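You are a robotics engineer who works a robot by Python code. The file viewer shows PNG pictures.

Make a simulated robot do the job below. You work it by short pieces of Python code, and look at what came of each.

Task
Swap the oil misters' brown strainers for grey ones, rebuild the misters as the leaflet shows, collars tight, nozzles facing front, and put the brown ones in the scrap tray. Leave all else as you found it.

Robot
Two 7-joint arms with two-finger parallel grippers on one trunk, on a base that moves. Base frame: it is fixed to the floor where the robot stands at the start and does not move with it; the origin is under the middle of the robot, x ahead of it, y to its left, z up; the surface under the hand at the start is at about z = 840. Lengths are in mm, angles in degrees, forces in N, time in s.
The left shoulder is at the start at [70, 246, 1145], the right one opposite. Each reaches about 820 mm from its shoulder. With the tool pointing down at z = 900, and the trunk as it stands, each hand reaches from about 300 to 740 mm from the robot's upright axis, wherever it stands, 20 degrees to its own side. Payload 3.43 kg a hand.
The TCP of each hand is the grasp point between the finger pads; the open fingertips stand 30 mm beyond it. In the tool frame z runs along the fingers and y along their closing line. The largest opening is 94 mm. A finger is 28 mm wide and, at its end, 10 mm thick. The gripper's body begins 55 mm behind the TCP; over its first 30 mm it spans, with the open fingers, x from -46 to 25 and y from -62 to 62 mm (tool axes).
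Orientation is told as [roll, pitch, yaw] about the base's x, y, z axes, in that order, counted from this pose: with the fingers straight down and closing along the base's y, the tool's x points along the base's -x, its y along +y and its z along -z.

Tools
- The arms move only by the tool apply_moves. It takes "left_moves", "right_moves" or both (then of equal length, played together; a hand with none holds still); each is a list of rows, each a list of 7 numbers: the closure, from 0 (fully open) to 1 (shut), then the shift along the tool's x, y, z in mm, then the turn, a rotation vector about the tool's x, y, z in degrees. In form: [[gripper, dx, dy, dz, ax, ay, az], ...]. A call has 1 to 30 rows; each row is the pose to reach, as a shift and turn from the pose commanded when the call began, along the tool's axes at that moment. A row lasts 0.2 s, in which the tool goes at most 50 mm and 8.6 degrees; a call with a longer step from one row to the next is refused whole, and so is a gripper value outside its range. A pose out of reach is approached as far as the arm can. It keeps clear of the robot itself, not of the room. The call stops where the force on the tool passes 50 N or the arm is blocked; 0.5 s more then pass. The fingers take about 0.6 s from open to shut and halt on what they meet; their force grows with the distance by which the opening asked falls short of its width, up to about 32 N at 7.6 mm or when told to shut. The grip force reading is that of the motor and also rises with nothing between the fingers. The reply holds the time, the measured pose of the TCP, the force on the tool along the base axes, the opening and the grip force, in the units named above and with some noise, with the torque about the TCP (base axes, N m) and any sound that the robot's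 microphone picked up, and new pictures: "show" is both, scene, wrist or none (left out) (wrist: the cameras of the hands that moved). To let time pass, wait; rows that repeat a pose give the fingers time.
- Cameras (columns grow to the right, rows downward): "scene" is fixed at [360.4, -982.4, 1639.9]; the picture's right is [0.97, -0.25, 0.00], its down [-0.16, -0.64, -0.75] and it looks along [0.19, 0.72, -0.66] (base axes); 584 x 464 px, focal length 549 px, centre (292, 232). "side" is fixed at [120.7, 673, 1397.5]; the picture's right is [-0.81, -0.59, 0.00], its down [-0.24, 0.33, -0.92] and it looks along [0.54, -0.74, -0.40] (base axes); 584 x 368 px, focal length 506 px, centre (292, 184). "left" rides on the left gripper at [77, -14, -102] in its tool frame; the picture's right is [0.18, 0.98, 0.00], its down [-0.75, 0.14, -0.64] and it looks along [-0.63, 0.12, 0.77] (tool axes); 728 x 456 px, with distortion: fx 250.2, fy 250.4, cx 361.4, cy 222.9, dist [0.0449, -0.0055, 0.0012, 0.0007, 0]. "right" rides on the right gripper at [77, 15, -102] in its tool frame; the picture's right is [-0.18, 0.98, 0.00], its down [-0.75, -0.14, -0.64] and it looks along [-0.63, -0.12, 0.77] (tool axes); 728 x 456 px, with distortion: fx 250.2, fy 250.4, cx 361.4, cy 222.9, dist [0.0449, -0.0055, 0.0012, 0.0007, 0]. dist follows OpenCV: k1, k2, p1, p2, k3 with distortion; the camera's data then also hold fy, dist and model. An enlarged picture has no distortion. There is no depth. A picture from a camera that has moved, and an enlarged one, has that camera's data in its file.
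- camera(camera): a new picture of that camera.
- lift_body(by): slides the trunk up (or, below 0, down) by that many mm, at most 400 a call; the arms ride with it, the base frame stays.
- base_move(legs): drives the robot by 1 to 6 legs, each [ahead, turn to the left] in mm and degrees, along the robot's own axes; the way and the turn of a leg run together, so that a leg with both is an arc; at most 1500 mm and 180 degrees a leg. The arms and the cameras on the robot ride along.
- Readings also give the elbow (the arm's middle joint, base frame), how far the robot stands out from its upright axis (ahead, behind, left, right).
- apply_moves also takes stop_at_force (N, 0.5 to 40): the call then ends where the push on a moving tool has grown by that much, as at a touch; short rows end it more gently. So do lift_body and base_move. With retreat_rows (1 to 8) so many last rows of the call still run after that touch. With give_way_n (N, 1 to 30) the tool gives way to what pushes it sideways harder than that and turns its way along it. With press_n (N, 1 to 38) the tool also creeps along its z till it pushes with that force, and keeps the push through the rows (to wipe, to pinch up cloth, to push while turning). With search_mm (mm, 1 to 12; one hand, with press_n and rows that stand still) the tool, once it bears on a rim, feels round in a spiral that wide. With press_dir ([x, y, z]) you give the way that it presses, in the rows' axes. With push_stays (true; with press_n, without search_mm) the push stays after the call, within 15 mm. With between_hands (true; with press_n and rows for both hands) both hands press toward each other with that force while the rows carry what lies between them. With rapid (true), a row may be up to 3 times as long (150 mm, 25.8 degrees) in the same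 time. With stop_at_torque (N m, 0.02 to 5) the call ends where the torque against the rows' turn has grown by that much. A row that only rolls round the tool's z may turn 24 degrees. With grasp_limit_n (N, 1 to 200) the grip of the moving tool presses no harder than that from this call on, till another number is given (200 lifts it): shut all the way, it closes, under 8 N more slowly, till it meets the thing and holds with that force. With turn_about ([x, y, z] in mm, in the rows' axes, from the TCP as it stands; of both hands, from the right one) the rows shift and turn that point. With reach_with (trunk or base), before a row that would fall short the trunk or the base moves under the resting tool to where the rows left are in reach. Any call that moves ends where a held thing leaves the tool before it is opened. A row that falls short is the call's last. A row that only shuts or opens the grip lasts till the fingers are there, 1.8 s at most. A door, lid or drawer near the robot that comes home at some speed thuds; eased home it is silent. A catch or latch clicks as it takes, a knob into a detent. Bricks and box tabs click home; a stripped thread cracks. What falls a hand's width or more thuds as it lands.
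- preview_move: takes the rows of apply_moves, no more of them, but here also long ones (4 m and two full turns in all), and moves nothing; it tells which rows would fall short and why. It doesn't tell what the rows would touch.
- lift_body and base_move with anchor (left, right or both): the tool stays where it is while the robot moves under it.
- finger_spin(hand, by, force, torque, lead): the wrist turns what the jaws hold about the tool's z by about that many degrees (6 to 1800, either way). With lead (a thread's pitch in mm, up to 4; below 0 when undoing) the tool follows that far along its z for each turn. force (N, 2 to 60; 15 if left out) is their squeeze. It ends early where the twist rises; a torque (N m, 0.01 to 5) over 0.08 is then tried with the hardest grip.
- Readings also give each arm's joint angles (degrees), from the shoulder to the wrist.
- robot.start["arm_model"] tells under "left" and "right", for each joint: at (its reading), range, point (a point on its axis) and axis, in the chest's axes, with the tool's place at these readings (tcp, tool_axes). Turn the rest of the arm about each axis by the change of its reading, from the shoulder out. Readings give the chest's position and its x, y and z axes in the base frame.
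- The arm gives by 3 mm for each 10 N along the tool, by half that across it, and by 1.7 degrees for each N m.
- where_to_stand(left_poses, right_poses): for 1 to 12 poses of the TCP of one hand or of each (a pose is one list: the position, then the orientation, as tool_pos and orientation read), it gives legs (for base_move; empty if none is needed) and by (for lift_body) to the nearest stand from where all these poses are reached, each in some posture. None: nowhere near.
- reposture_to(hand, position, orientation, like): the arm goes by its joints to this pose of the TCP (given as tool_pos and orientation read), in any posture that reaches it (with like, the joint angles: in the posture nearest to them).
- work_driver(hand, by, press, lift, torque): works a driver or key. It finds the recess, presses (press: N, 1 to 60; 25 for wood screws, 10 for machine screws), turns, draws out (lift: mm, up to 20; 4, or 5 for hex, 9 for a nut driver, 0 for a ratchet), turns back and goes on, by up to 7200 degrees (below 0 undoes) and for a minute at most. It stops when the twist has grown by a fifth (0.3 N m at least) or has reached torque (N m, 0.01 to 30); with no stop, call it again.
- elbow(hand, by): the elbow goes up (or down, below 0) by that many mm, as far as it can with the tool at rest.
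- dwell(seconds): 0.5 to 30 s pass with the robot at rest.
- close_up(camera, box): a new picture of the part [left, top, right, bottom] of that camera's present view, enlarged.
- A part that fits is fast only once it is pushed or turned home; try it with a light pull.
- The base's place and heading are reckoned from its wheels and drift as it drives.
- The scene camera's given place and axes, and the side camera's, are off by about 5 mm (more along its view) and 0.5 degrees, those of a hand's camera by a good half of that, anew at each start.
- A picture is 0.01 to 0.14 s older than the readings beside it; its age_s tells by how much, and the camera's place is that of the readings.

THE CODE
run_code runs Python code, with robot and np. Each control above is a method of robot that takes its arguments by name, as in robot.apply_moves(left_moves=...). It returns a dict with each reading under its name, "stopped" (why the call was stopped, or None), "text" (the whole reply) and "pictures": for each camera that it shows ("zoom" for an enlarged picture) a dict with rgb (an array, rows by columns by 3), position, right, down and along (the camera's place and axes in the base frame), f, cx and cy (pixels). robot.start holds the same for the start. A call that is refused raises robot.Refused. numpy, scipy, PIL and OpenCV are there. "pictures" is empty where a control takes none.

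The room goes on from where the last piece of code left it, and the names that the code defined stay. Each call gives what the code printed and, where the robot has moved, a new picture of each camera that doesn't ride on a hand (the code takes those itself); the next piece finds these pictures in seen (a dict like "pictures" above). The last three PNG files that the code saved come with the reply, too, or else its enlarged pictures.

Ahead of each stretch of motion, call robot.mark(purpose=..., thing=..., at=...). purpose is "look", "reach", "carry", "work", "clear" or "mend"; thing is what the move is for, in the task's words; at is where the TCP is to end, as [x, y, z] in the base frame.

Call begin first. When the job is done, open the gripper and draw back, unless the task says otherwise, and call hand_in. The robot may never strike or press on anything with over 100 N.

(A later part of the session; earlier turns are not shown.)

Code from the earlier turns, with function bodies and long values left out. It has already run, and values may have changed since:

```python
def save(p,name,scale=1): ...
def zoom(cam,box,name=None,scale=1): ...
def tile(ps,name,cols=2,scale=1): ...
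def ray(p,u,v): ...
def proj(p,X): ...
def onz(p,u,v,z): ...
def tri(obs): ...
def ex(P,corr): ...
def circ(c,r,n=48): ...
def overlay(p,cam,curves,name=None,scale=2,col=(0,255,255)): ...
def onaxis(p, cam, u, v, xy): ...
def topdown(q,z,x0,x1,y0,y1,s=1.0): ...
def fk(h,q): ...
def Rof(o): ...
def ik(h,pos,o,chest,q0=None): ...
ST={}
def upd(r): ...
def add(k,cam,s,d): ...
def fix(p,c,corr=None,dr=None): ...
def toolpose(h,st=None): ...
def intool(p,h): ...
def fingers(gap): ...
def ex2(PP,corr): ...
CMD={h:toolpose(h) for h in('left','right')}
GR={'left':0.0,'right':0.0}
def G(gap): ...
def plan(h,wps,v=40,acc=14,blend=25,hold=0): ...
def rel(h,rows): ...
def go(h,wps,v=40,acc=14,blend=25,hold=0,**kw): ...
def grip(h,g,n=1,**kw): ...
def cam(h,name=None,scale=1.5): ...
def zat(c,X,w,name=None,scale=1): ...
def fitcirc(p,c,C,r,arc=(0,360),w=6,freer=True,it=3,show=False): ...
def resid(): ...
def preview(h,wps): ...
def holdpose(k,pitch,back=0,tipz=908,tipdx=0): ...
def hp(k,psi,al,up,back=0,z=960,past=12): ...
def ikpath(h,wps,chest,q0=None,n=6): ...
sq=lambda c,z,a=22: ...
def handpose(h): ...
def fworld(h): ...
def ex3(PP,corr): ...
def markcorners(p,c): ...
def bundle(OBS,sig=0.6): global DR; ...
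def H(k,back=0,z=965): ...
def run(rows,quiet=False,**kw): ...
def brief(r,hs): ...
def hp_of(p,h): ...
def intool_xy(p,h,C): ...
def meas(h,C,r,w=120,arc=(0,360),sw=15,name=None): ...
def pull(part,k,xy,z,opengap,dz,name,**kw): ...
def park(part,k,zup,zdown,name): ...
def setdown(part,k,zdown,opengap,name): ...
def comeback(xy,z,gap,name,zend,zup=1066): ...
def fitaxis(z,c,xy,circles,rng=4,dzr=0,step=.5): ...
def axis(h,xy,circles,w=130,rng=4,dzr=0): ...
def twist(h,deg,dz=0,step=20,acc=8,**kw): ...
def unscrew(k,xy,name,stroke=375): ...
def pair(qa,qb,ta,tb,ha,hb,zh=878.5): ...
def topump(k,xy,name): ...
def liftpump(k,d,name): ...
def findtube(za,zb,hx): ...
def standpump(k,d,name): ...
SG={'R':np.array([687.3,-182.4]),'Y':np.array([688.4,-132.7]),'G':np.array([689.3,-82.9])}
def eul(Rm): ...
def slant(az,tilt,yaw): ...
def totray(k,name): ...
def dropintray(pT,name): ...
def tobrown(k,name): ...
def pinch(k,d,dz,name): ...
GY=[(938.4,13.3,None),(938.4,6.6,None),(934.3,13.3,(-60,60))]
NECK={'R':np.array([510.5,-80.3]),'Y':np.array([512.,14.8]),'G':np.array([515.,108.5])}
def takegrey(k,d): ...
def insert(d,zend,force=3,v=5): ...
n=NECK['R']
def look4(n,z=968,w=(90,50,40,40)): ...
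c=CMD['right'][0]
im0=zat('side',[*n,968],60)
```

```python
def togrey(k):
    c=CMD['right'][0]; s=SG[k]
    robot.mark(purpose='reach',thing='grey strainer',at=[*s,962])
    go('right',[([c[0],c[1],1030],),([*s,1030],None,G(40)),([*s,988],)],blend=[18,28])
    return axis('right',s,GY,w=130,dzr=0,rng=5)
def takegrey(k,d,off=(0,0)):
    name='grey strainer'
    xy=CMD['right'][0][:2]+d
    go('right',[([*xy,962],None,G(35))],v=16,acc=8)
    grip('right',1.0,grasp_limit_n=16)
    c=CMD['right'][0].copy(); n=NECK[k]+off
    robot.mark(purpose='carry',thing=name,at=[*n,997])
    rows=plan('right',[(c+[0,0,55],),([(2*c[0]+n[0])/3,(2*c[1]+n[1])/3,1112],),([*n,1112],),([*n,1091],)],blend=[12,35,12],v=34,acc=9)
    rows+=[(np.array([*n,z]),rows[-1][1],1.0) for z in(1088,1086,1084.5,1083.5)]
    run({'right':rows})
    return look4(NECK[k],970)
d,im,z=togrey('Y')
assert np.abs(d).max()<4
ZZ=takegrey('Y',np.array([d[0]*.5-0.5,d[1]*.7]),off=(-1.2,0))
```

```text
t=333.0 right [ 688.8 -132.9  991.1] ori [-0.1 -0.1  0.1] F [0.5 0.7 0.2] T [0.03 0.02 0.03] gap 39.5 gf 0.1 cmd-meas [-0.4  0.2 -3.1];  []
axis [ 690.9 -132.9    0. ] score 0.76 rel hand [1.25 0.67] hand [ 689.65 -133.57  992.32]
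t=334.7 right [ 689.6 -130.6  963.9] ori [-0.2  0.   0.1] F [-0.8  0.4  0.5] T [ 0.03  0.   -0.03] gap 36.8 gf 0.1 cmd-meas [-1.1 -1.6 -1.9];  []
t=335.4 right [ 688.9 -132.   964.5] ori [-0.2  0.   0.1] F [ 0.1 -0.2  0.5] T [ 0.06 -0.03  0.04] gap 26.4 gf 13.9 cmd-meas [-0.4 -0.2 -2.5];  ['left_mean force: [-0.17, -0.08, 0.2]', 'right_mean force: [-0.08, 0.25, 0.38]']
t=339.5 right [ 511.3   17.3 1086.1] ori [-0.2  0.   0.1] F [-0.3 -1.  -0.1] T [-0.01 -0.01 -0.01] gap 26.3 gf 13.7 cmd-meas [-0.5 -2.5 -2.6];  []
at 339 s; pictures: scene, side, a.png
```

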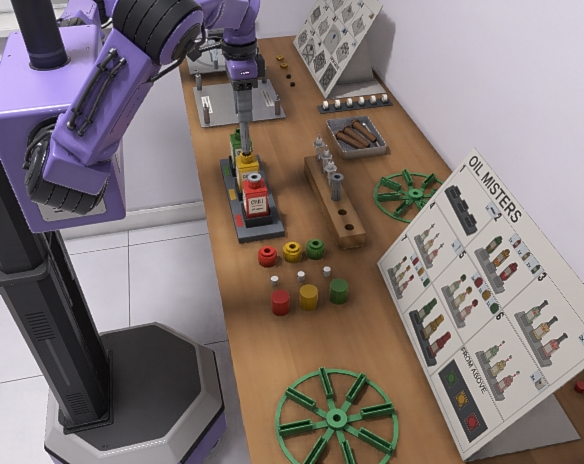

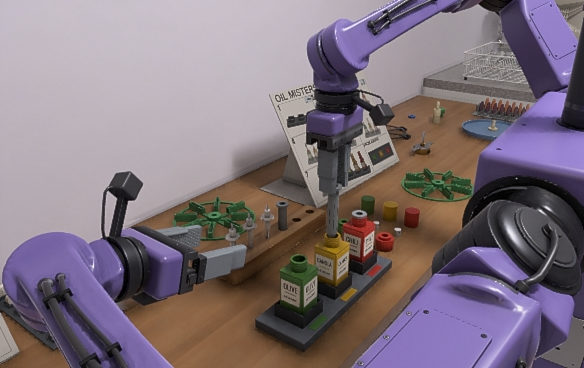

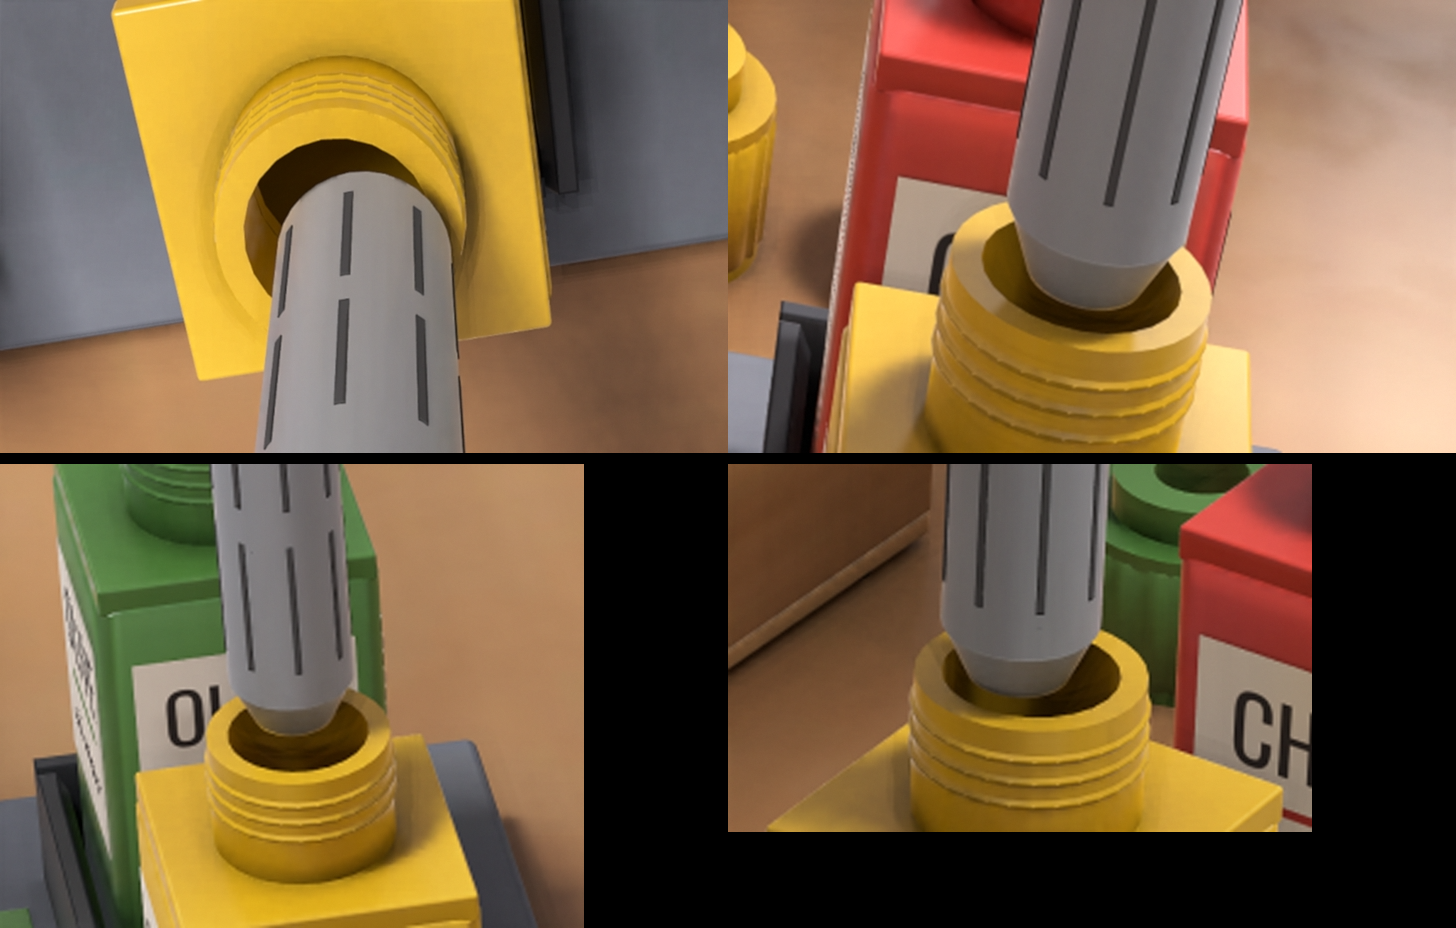

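```python
C4=('right','left','scene','side'); O4=((0,0),(728,0),(0,464),(728,464))
def multi(ZZ,tgt,part,anchor):
    """tgt, part: tile pixel lists (None to skip); returns offset to add to the part"""
    obs=[]
    for z,c,o,a,b in zip(ZZ,C4,O4,tgt,part):
        if a is None: continue
        q=dict(fix(z,c)); o0,dr=ray(q,a[0]-o[0],a[1]-o[1]); A=o0+dr*((np.array(anchor)-o0)@dr)
        q['position']=q['position']+(np.array(anchor)-A); obs.append((q,b[0]-o[0],b[1]-o[1]))
    X,e=tri(obs); d=np.array(anchor)-X; print('offset',d,e); return d
n=NECK['Y']
d=multi(ZZ,[(341,231),(1081,276),(298,737),(1032,677)],[(365,258),(1098,222),(290,680),(1023,620)],[*n,966])
c=CMD['right'][0]
go('right',[(c+[d[0]*.8,d[1]*.8,-2],),(c+[d[0]*.8,d[1]*.8,d[2]+2.5],)],v=1.3,acc=.8,blend=.5)
ZZ=look4(n,970)
```

```text
offset [ 0.06 -2.83 -8.29] [0.3, 0.7, 0.1, 0.5]
t=341.1 right [ 510.7   13.  1080.8] ori [-0.2  0.   0.1] F [ 1.1 -0.3  0.1] T [-0.01 -0.01  0.  ] gap 26.3 gf 13.9 cmd-meas [ 0.1 -0.5 -3.1];  []
at 341 s; pictures: scene, side, a.png
```

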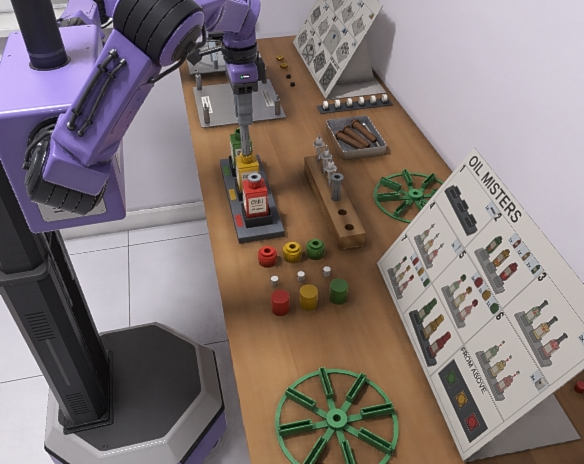

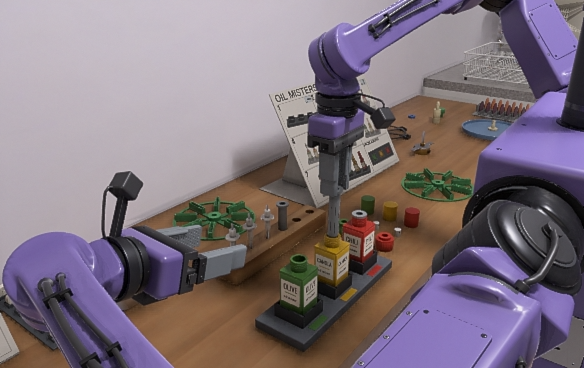

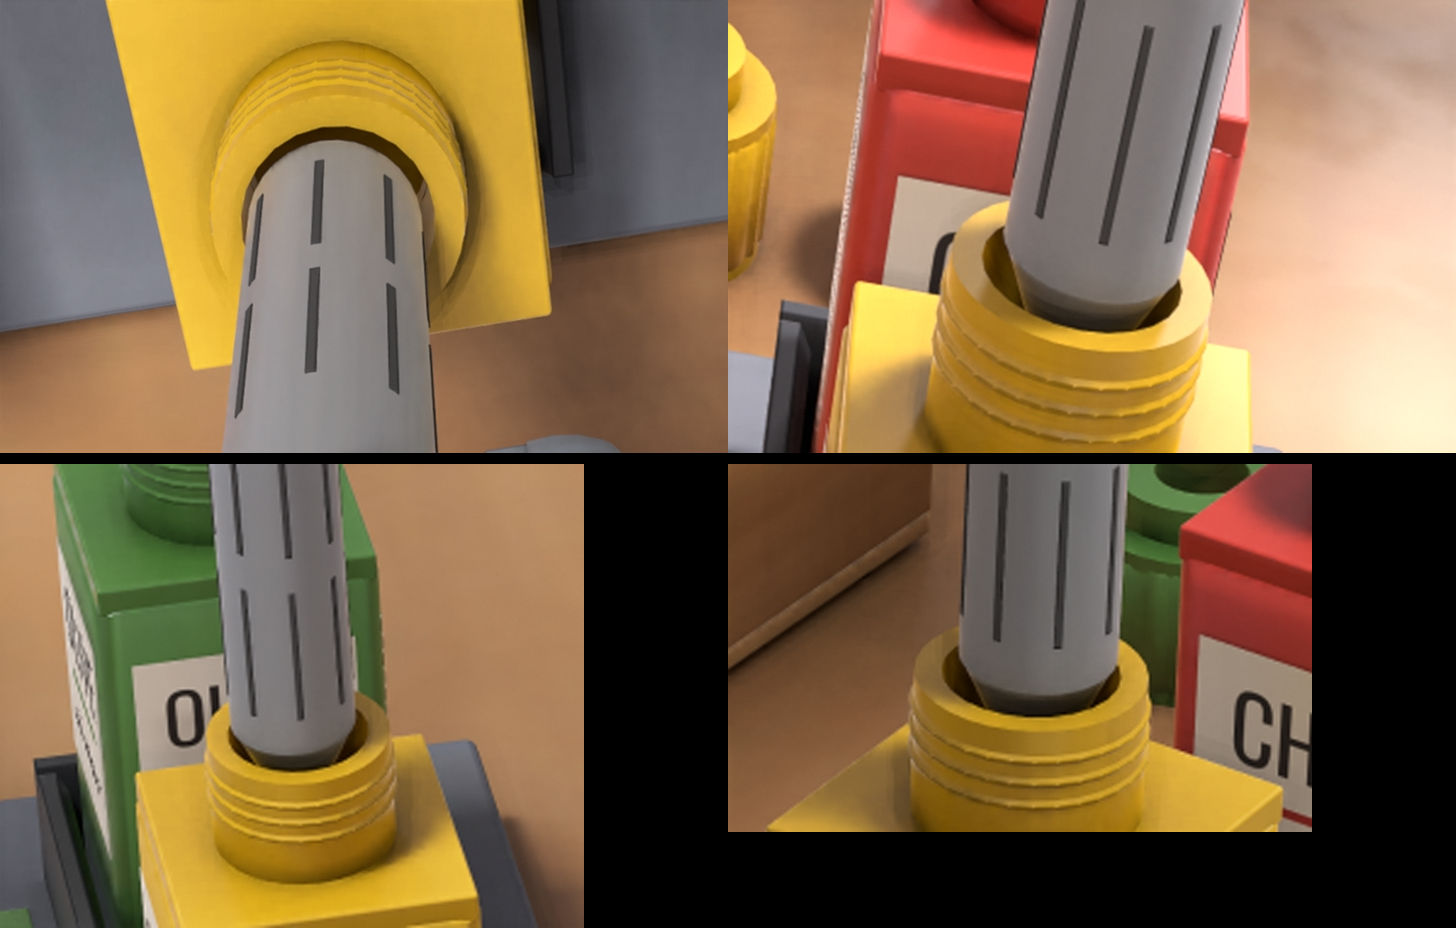

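```python
def feed(d,slow,xyend,zend,force=3.5,vs=1.1,v=5):
    c,Rm=CMD['right']; g=GR['right']; p1=c+[d[0],d[1],0]
    rows=[(c+[d[0]*.6,d[1]*.6,-.3],Rm,g),(p1+[0,0,-.8],Rm,g)]
    z=-.8
    while z>-slow: z-=vs; rows.append((p1+[0,0,z],Rm,g))
    a=rows[-1][0]; b=np.array([*(xyend if xyend is not None else a[:2]),zend]); n_=int(np.ceil((a[2]-zend)/v))
    rows+=[(a+(b-a)*(i+1)/n_,Rm,g) for i in range(n_)]
    return run({'right':rows},stop_at_force=force)
feed([0.6,0.3],7,[511.3,14.2],993.5)
im0=zat('side',[*n,968],60)
if ST['right_tool_pos'][2]<1001:
    robot.mark(purpose='clear',thing='grey strainer',at=[*n,1020])
    grip('right',G(38))
tile([im0,zat('side',[*n,968],60),zat('right',[*n,968],130),zat('scene',[*n,968],50)],'a.png')
```

```text
t=346.8 right [509.5  14.6 996.4] ori [-0.2  0.   0.1] F [0.2 0.6 0.5] T [0.   0.01 0.04] gap 26.3 gf 14.5 cmd-meas [ 1.8 -0.5 -0. ];  ["stopped in row 24 (right hand): the force on the tool changed by as much as was asked; the commanded pose now lies on the row's line, as far along as "]
t=347.4 right [509.7  14.9 996.3] ori [-0.2  0.   0.1] F [ 0.1 -0.6 -0.1] T [-0.01  0.02 -0.02] gap 38.1 gf 0.2 cmd-meas [ 1.6 -0.8  0.1];  ['left_mean force: [0.0, -0.07, -0.02]', 'right_mean force: [0.18, 0.05, 0.49]']
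at 347 s; pictures: scene, side, a.png
```

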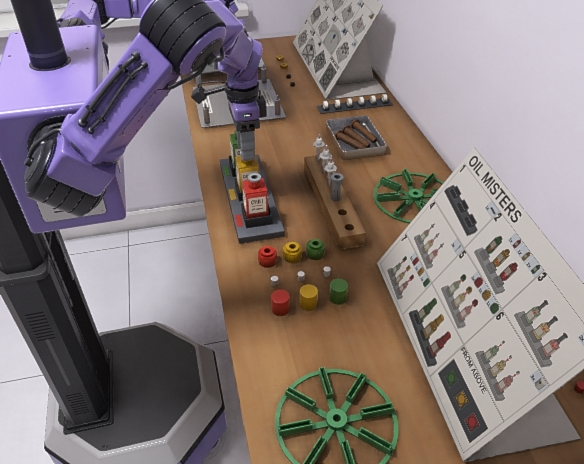

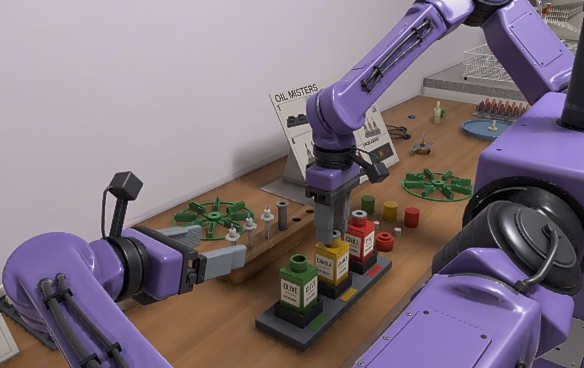

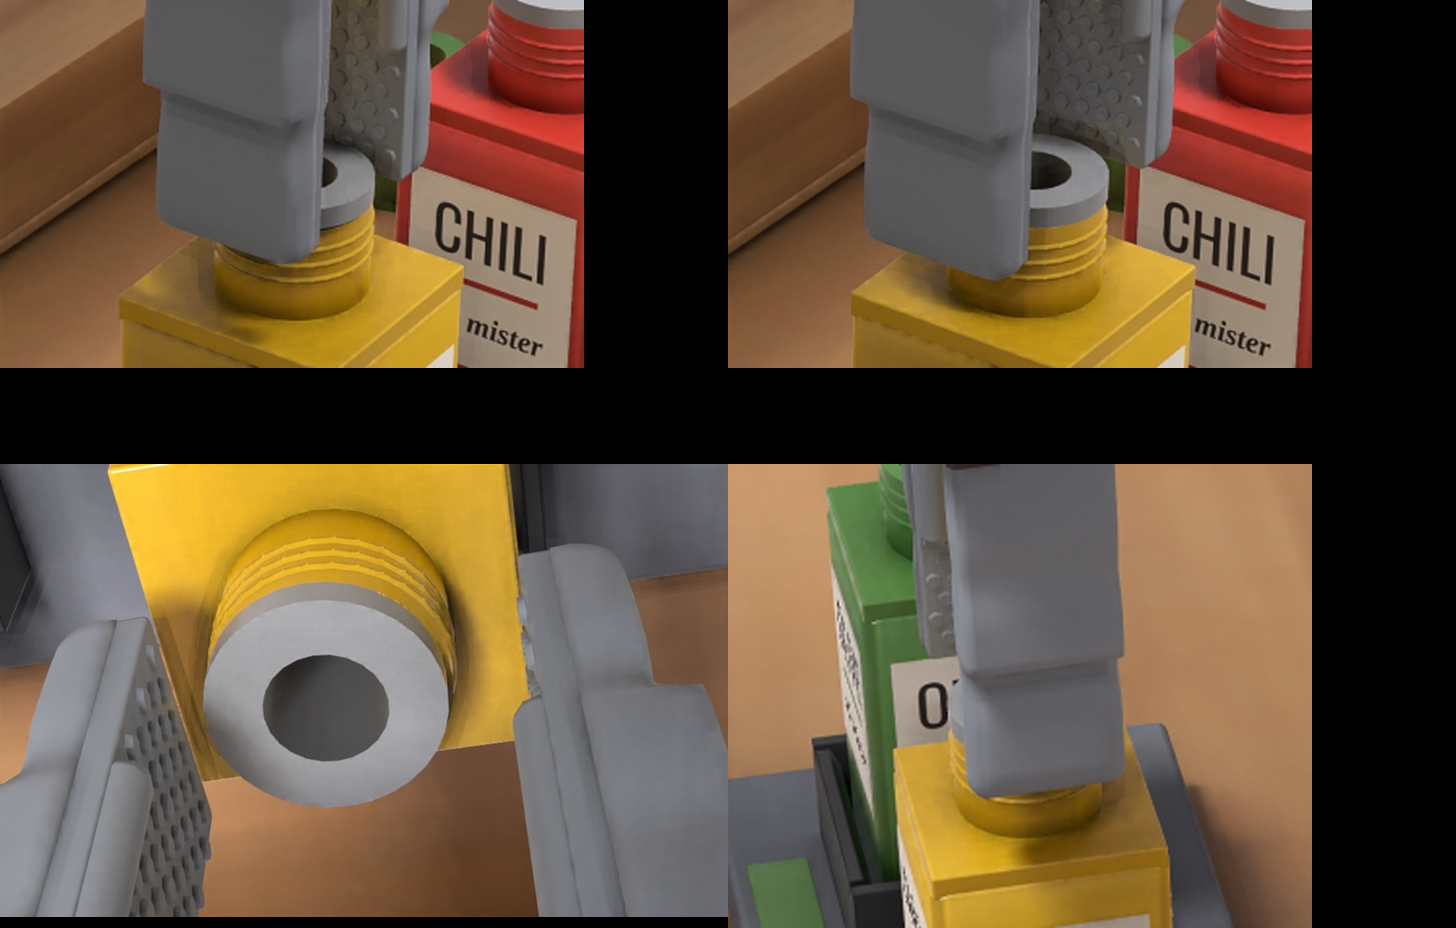

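```python
d,im,z=togrey('G')
assert np.abs(d).max()<4
ZZ=takegrey('G',np.array([d[0]*.5-0.5,d[1]*.6]),off=(-0.8,-1.2))
```

```text
t=349.8 right [688.6 -79.9 989.2] ori [-0.1  0.1  0.1] F [-0.8  0.5  0.7] T [-0.01 -0.01  0.  ] gap 39.2 gf 0.2 cmd-meas [ 0.7 -3.  -1.2];  []
axis [690.  -83.4   0. ] score 0.83 rel hand [ 1.06 -1.52] hand [688.94 -81.88 991.57]
t=351.7 right [689.8 -81.8 962.9] ori [-0.1  0.1  0.1] F [-0.5 -0.2  0.5] T [ 0.01 -0.01  0.  ] gap 34.7 gf 0.2 cmd-meas [-0.5 -2.  -0.9];  []
t=352.4 right [690.  -82.2 963.1] ori [-0.2  0.1  0.1] F [ 0.5 -0.4  1. ] T [ 0.   -0.02  0.03] gap 26.2 gf 14.6 cmd-meas [-0.7 -1.6 -1.1];  ['left_mean force: [-0.01, 0.14, -0.06]', 'right_mean force: [0.14, -0.08, 0.44]']
t=356.5 right [ 514.3  108.  1082.7] ori [-0.2  0.1  0.1] F [0.2 0.3 0.2] T [-0.02  0.02 -0.02] gap 26.2 gf 15.1 cmd-meas [-0.1 -0.7  0.8];  []
at 357 s; pictures: scene, side, a.png
```

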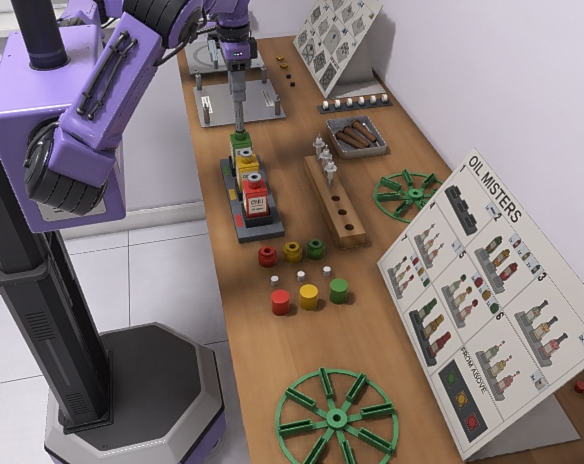

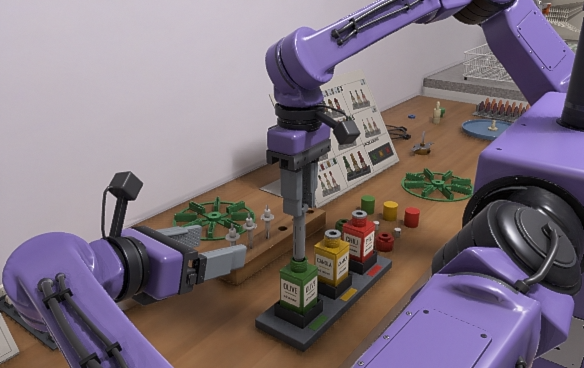

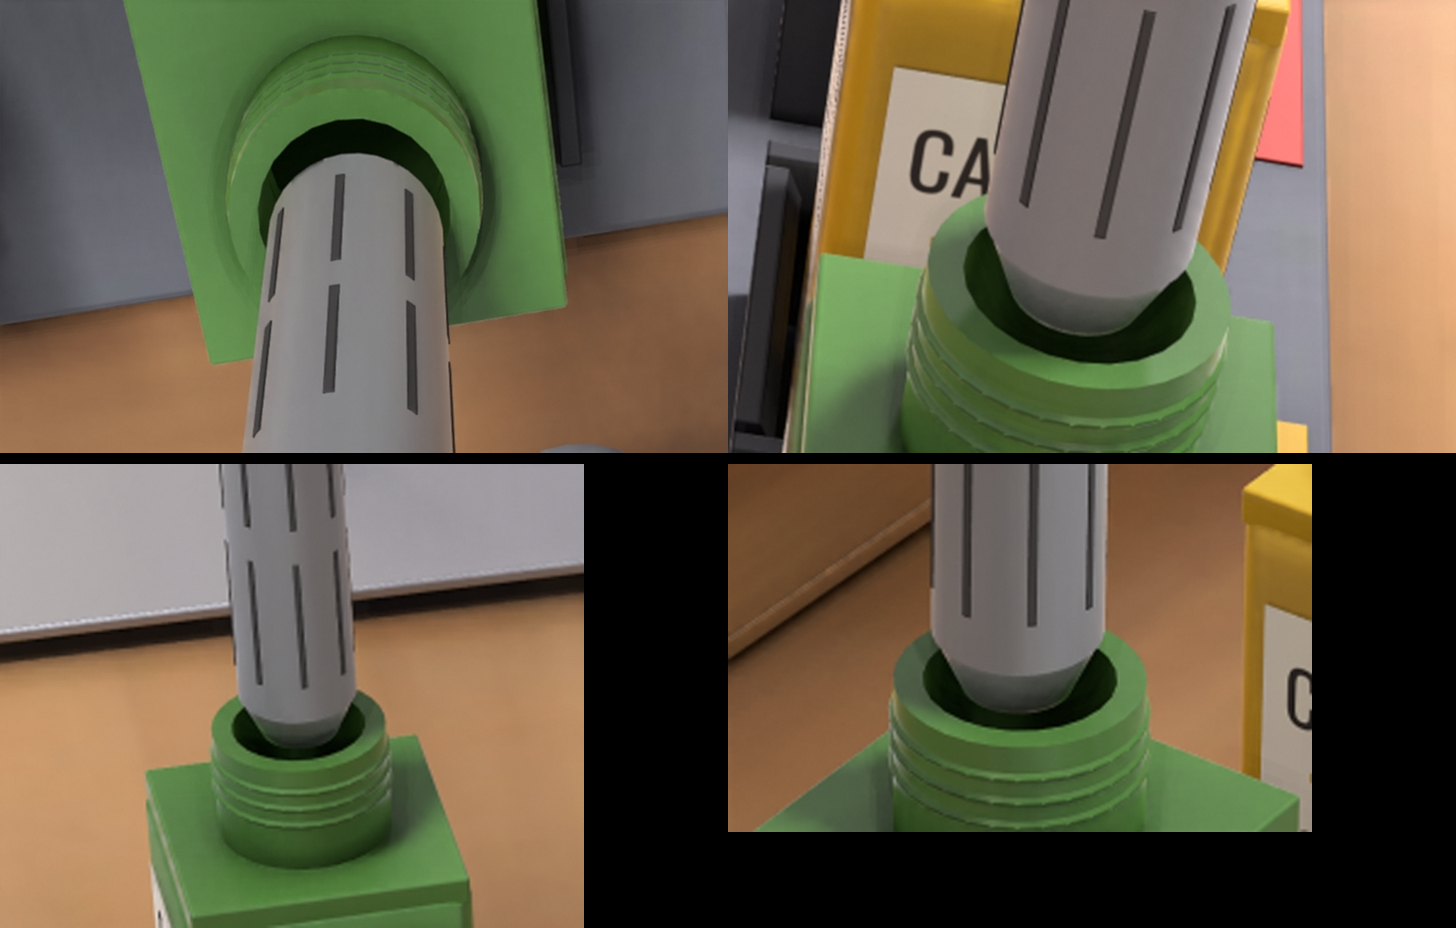

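```python
n=NECK['G']
d=multi(ZZ,[(354,214),(1080,292),(298,729),(1020,680)],[(355,240),(1091,233),(297,691),(1019,630)],[*n,966])
def seat(n):
    im0=zat('side',[*n,968],60)
    ok=ST['right_tool_pos'][2]<1001
    if ok:
        robot.mark(purpose='clear',thing='grey strainer',at=[*n,1020])
        grip('right',G(38))
    tile([im0,zat('side',[*n,968],60),zat('right',[*n,968],130),zat('left',[*n,968],70)],'a.png'); return ok
feed(d[:2]*.8,10.5,None,993,vs=1.2)
seat(n)
```

```text
offset [-0.23 -0.2  -6.54] [0.1, 0.0, 0.2, 0.2]
t=362.7 right [514.1 109.1 996.4] ori [-0.2  0.1  0.1] F [-1.2 -0.2  0.7] T [ 0.03  0.02 -0.02] gap 26.2 gf 15.6 cmd-meas [-0.1 -2.   0.1];  ["stopped in row 27 (right hand): the force on the tool changed by as much as was asked; the commanded pose now lies on the row's line, as far along as "]
t=363.3 right [512.6 108.2 995.8] ori [-0.2  0.1  0.1] F [0.1 0.2 1. ] T [ 0.02  0.   -0.04] gap 38.1 gf 0.1 cmd-meas [ 1.4 -1.1  0.7];  ['left_mean force: [0.0, -0.05, -0.13]', 'right_mean force: [-0.14, 0.39, 0.75]']
at 363 s; pictures: scene, side, a.png
```

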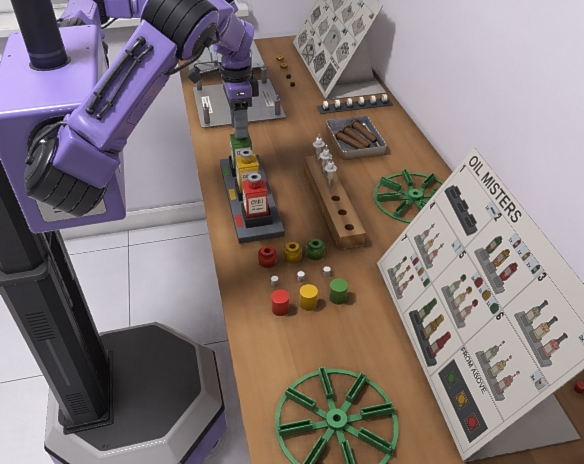

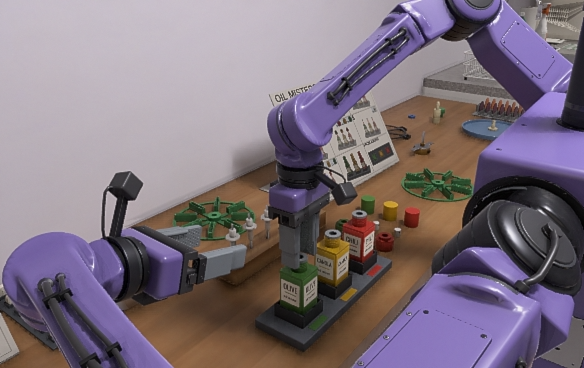

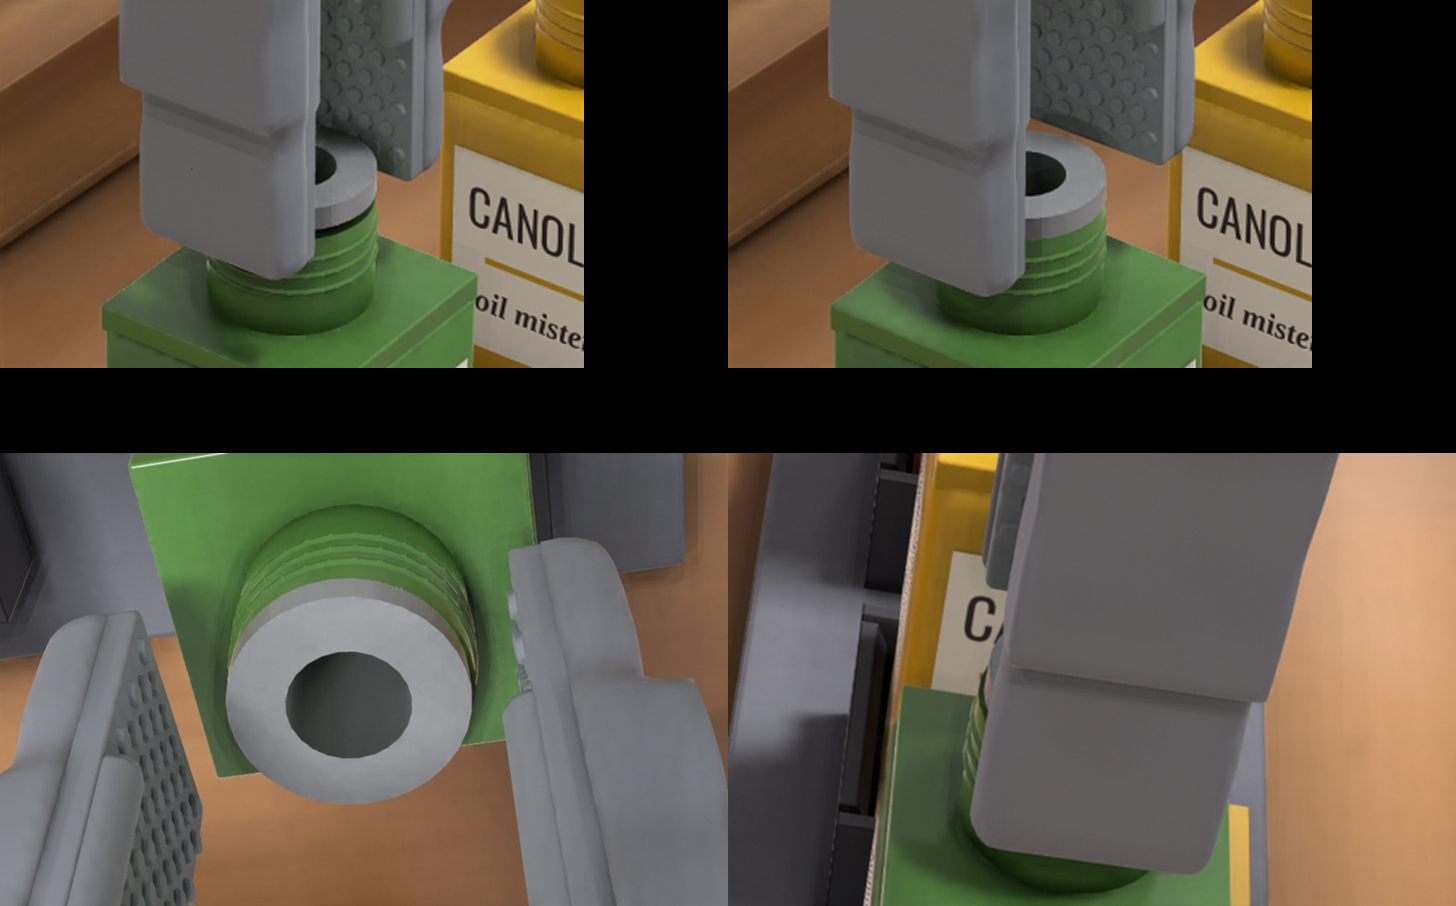

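```python
ZP=[zat('left',[692,17,920],110),zat('scene',[692,17,920],75),zat('side',[692,17,920],98)]
tile(ZP,'a.png')
```

```text
at 363 s; pictures: a.png
```

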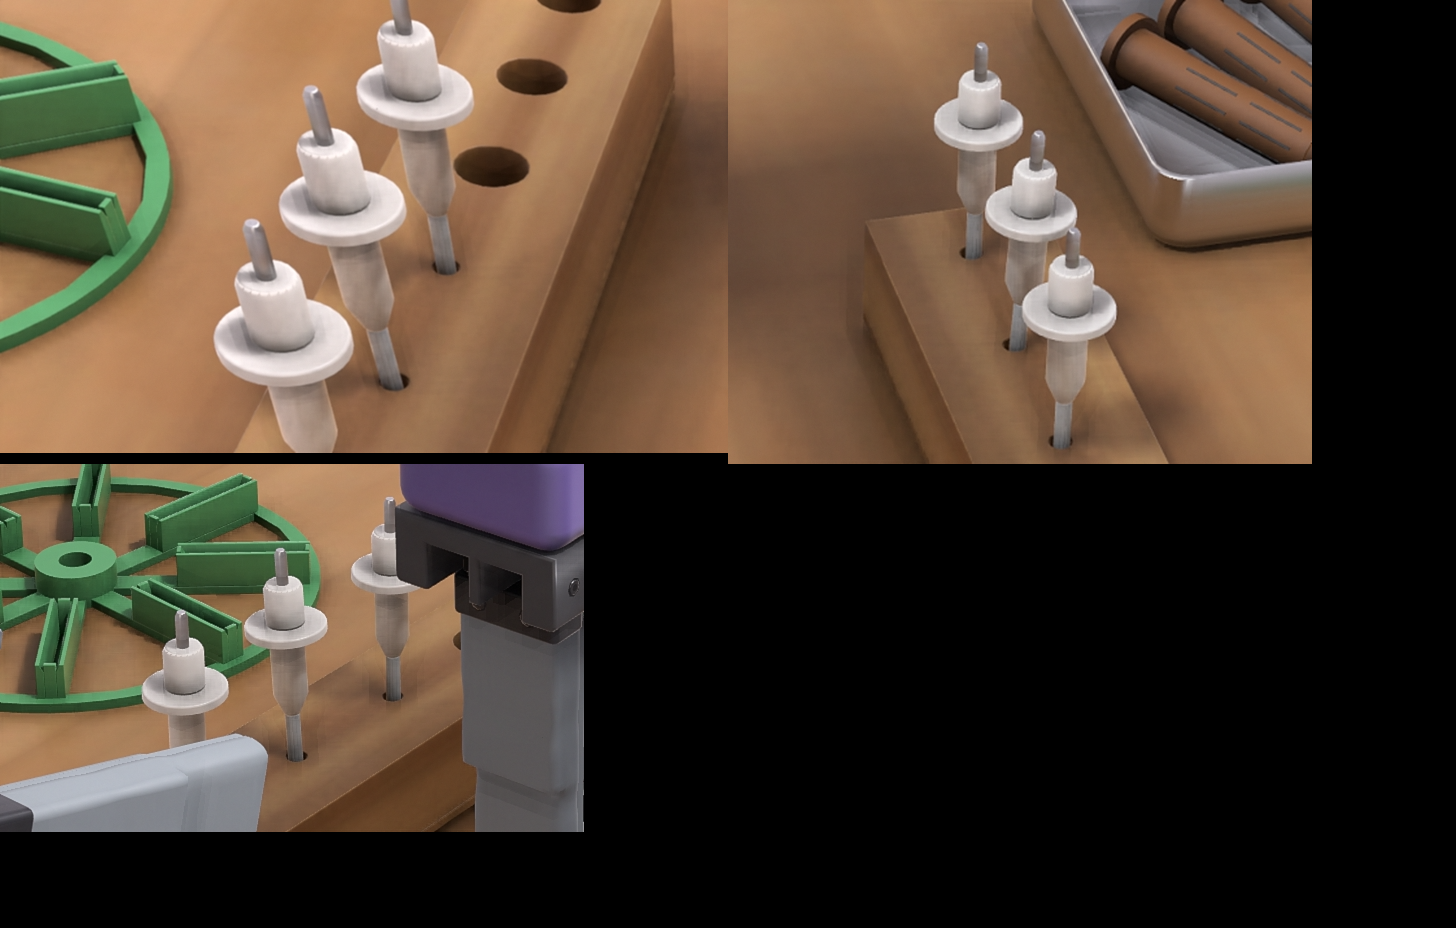

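```python
ql,qs_,qd_=fix(ZP[0],'left'),fix(ZP[1],'scene'),fix(ZP[2],'side')
top={'G':tri([(qs_,982-728,45),(qd_,181,613-464)]),'Y':tri([(qs_,1039-728,133),(qd_,280,551-464)]),'R':tri([(qs_,1074-728,230),(qd_,389,499-464)])}
foot={'G':(onz(qs_,972-728,254,878.7),0),'Y':tri([(qs_,1017-728,345),(qd_,295,756-464)]),'R':tri([(qs_,1062-728,442),(qd_,393,696-464)])}
TILT={}
for k in 'GYR':
    v=top[k][0]-foot[k][0]; TILT[k]=np.degrees(np.arctan2(v[:2],v[2])); print(k,top[k],foot[k],TILT[k])
```

```text
G (array([693.91,  66.49, 953.87]), [0.1, 0.1]) (array([693.36,  66.94, 878.7 ]), 0) [ 0.42 -0.34]
Y (array([696.24,  16.4 , 953.93]), [0.1, 0.1]) (array([692.54,  16.63, 879.17]), [0.1, 0.1]) [ 2.84 -0.18]
R (array([691.1 , -33.76, 954.11]), [0.1, 0.1]) (array([690.9 , -33.52, 879.36]), [0.3, 0.3]) [ 0.15 -0.18]
at 363 s; pictures: none, as the robot has not moved
```

```python
PUMP2=[(927.6,13.3,(85,275)),(924.8,13.3,(-70,70)),(927.6,6.1,(-60,60)),(954.6,1.3,None)]
def overpump(k,name,xy,pitch=0):
    c=CMD['right'][0]
    robot.mark(purpose='reach',thing=name,at=[*xy,962])
    up=max(c[2]+32,1035)
    go('right',[([c[0],c[1],up],),([*(np.array(xy)+[2*pitch/2.8,0]),up-5],[0,pitch,0],G(26)),([*(np.array(xy)+[1.6*pitch/2.8,0]),995],)],blend=[16,25])
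    return axis('right',np.array(xy)+[-0.3*pitch/2.8,0],PUMP2,w=130,rng=5)
def fetchpump(k,name,xy,n,pitch=0):
    go('right',[([*xy,962],None,G(22))],v=16,acc=8)
    grip('right',1.0,grasp_limit_n=14)
    c=CMD['right'][0].copy()
    robot.mark(purpose='carry',thing=name,at=[*n,1005])
    go('right',[(c+[55*np.tan(np.radians(pitch)),0,55],),([(2*c[0]+n[0])/3,(2*c[1]+n[1])/3,1116],[0,0,0]),([*n,1116],),([*n,1095],)],blend=[12,35,12],v=34,acc=9)
    return look4(n,974,(90,50,40,40))
d,im,z=overpump('G','green pump',[692.5,67.3]); save(im,'b.png')
assert np.abs(d).max()<4
xy=CMD['right'][0][:2]+d*.6
ZZ=fetchpump('G','green pump',xy,np.array([514.3,107.3]))
```

```text
t=365.9 right [692.5  66.9 992.2] ori [-0.2  0.1  0.2] F [ 0.2  0.  -0.4] T [-0.01  0.    0.  ] gap 26.7 gf 0.0 cmd-meas [0.  0.4 2.8];  []
axis [695.4  66.4   0. ] score 1.06 rel hand [1.87 1.03] hand [693.53  65.37 995.87]
t=367.2 right [695.1  68.7 959.9] ori [-0.2  0.2  0.2] F [-0.3 -0.6 -0.3] T [0.04 0.02 0.02] gap 22.4 gf 0.1 cmd-meas [-1.5 -0.8  2.1];  []
t=368.3 right [694.9  68.7 959.8] ori [0.1 0.2 0.2] F [-0.7 -0.4 -1. ] T [-0.05  0.01  0.01] gap 11.7 gf 12.5 cmd-meas [-1.3 -0.8  2.2];  ['left_mean force: [-0.11, 0.07, 0.02]', 'right_mean force: [-0.1, 0.06, 0.08]']
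t=371.5 right [ 514.4  109.4 1093.4] ori [0.2 0.1 0.2] F [ 0.1  0.2 -0.3] T [-0.04 -0.03 -0.03] gap 11.6 gf 12.8 cmd-meas [-0.1 -2.1  1.6];  []
at 371 s; pictures: scene, side, b.png, a.png
```

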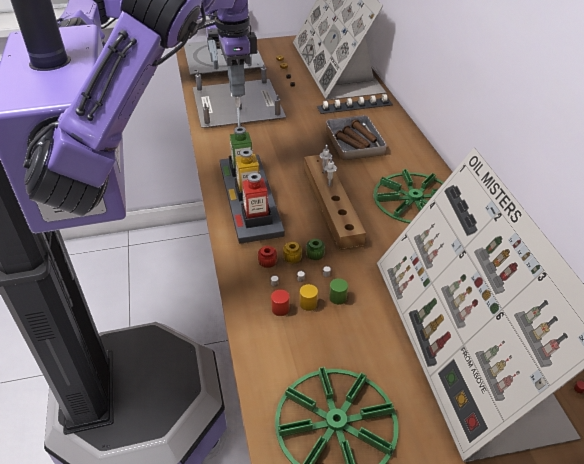

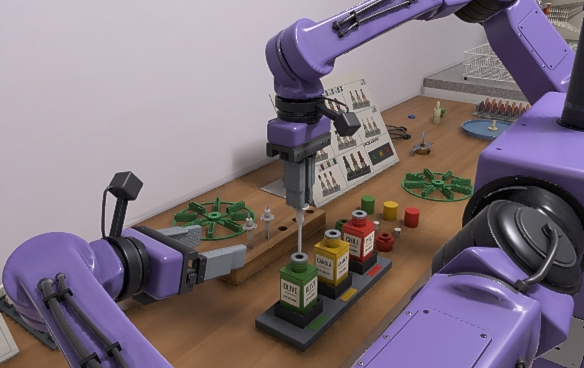

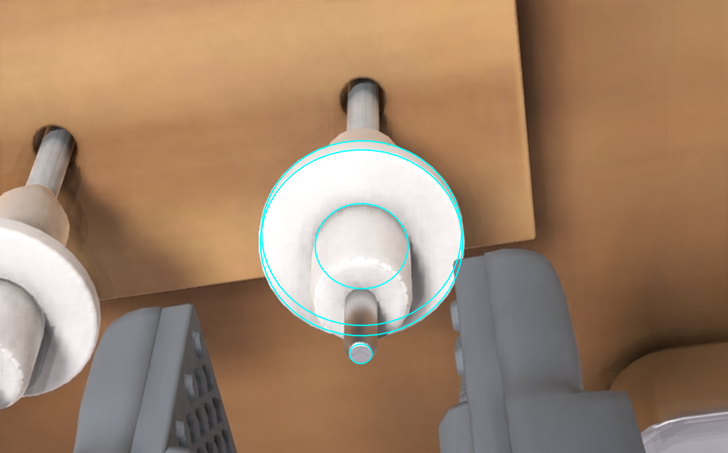

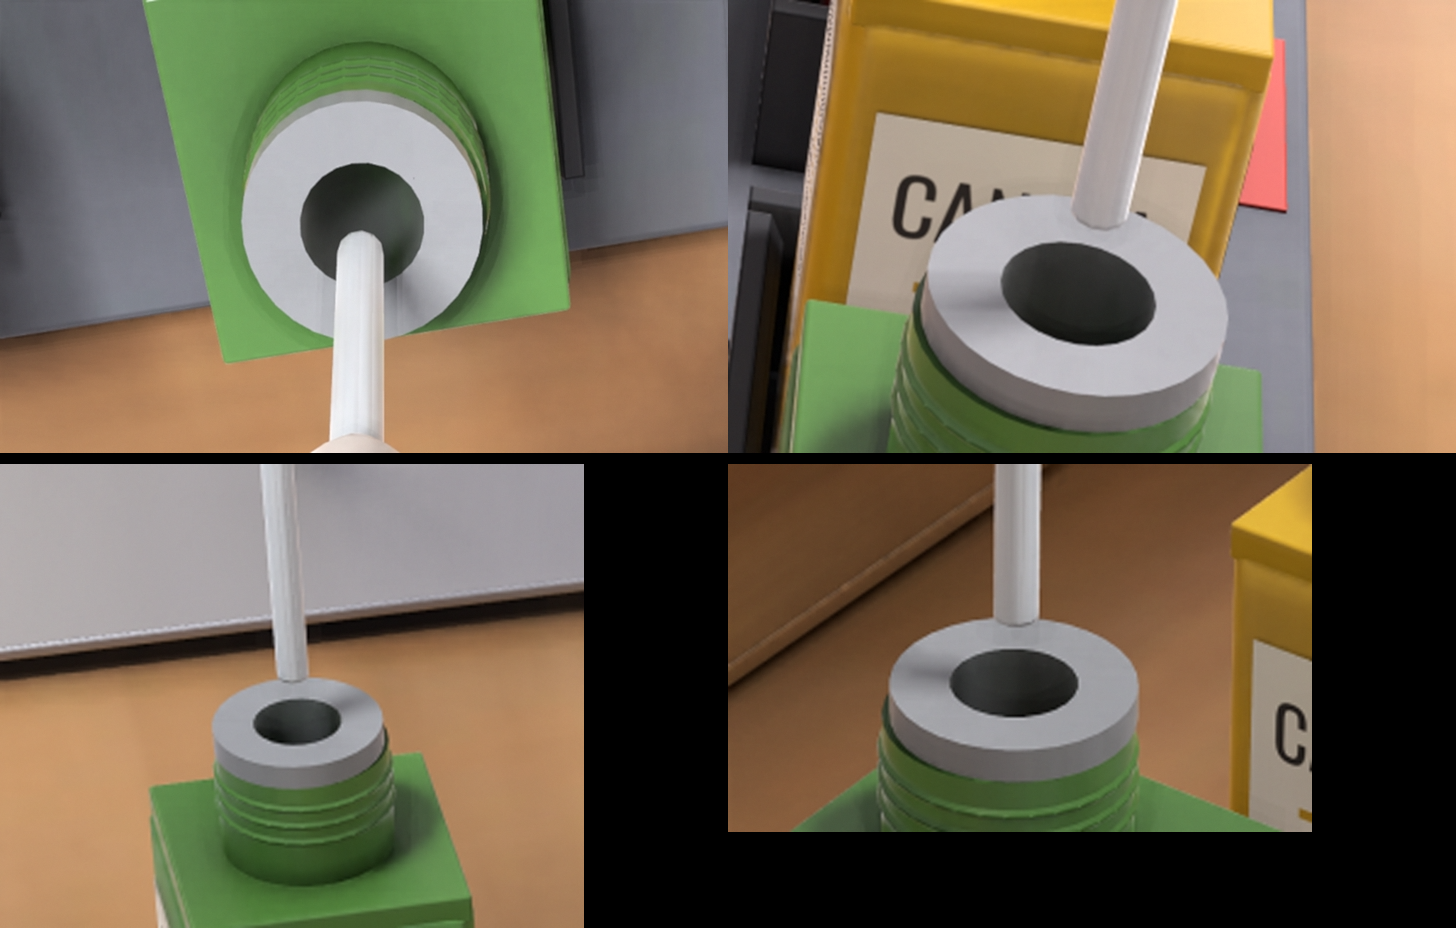

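```python
n=NECK['G']
def lowerpump(d,n):
    c,Rm=CMD['right']; xy=c[:2]+d[:2]; zt=c[2]+d[2]-54
    rows=plan('right',[([*xy,c[2]-6],),([*xy,zt+6],)],v=14,acc=4,blend=3)
    rows+=[(np.array([*xy,zt+a]),rows[-1][1],1.0) for a in(3.6,1.6,0)]
    run({'right':rows}); return look4(n,974,(90,50,40,40))
d=multi(ZZ,[(362,222),(1078,293),(297,721),(1014,683)],[(359,254),(1102,210),(292,674),(1016,616)],[*n,970])
ZZ=lowerpump(d*[.8,.8,1],n)
```

```text
offset [ 0.17  0.17 -8.63] [0.4, 0.3, 0.1, 0.2]
t=374.0 right [ 513.2  109.6 1029.7] ori [0.2 0.1 0.2] F [ 0.   0.1 -0.7] T [-0.02  0.04  0.01] gap 11.6 gf 12.6 cmd-meas [ 1.2 -2.2  2.7];  []
at 374 s; pictures: scene, side, a.png
```

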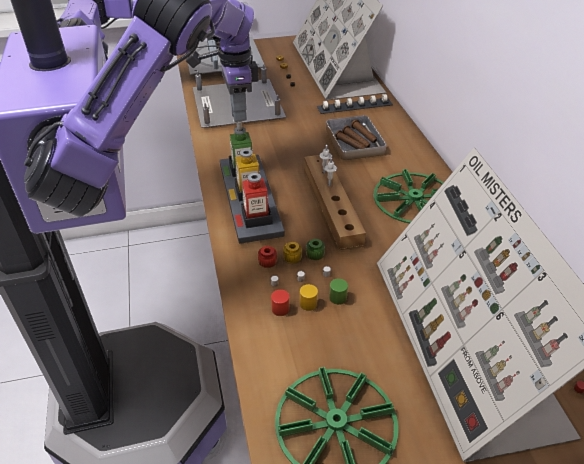

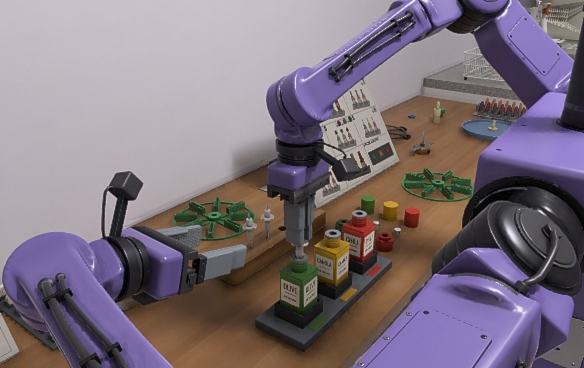

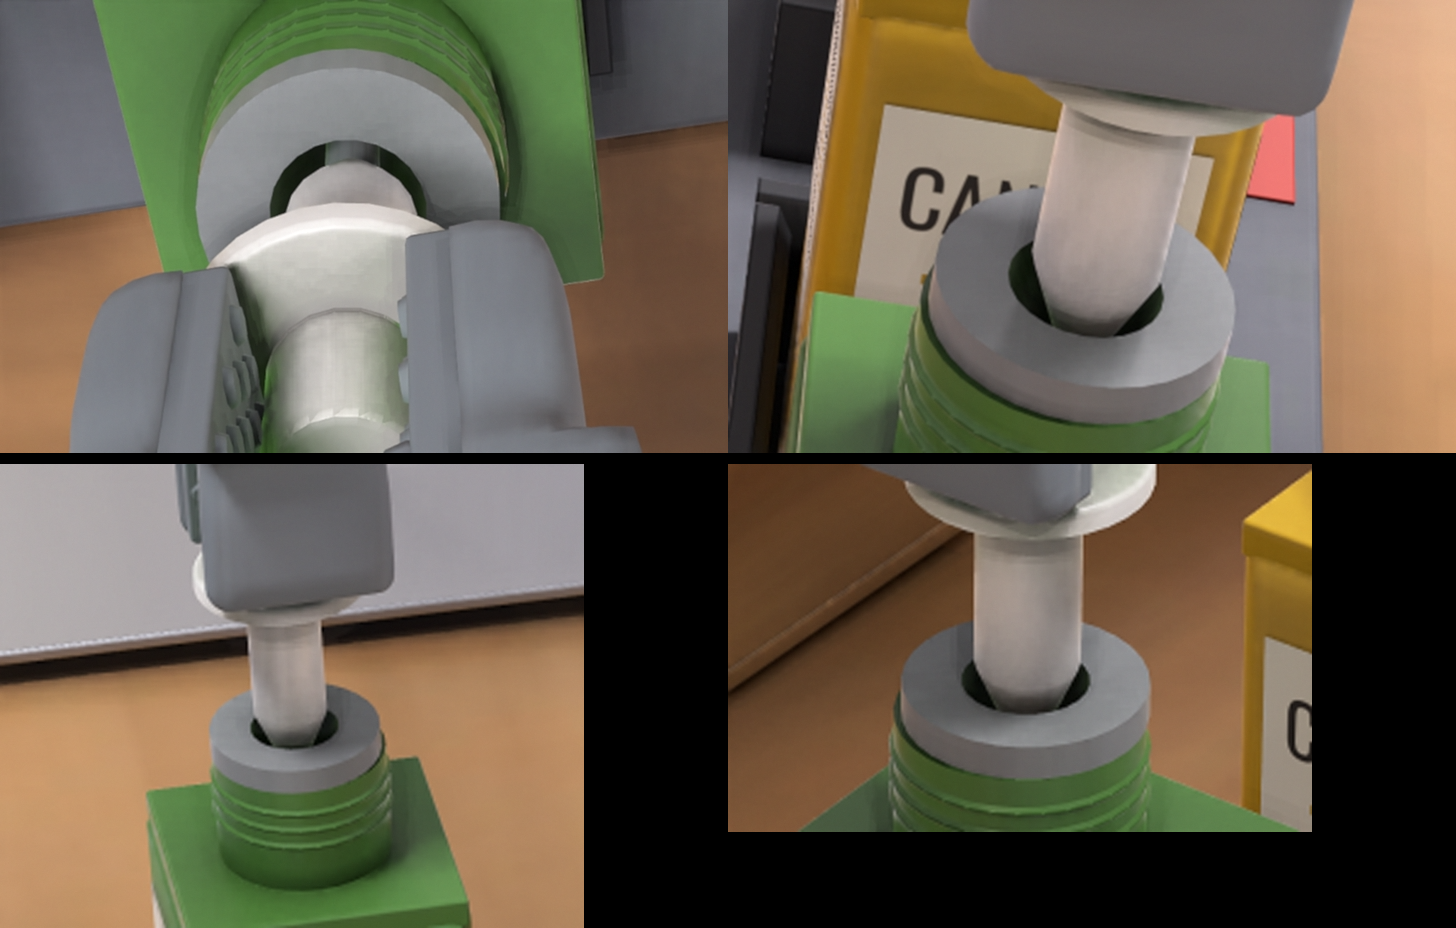

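```python
def seatpump(d,n,name):
    feed(d,5.5,None,1001,force=3,vs=1.3,v=4.5)
    ok=ST['right_tool_pos'][2]<1010
    if ok:
        robot.mark(purpose='clear',thing=name,at=[*n,1040])
        grip('right',G(26))
    return ok,zat('side',[*n,975],60)
ok,im0=seatpump([0.5,-0.3],n,'green pump')
assert ok
d,im,z=overpump('Y','yellow pump',[695.0,17.0],pitch=2.8)
tile([im0,im,zat('side',[*n,975],60),zat('left',[*n,975],70)],'a.png')
```

```text
t=377.1 right [ 514.3  108.7 1005.1] ori [0.2 0.2 0.2] F [-0.1 -0.4  0.4] T [ 0.03 -0.02 -0.01] gap 11.6 gf 12.5 cmd-meas [ 0.6 -1.6  0. ];  ["stopped in row 12 (right hand): the force on the tool changed by as much as was asked; the commanded pose now lies on the row's line, as far along as "]
t=377.6 right [ 514.3  108.9 1004.9] ori [0.2 0.2 0.2] F [0.1 0.6 0.1] T [-0.04 -0.05  0.04] gap 25.4 gf 0.1 cmd-meas [ 0.6 -1.8  0.2];  ['left_mean force: [-0.13, -0.12, 0.16]', 'right_mean force: [0.42, 0.17, 0.14]']
t=380.1 right [697.3  18.  994.2] ori [-0.1  2.9  0.1] F [ 0.4 -0.1 -0.1] T [-0.03  0.    0.01] gap 25.4 gf 0.0 cmd-meas [-0.7 -1.   0.8];  []
axis [696.2  16.1   0. ] score 0.87 rel hand [-2.3  -0.21] hand [698.5   16.31 995.54]
at 380 s; pictures: scene, side, a.png
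```

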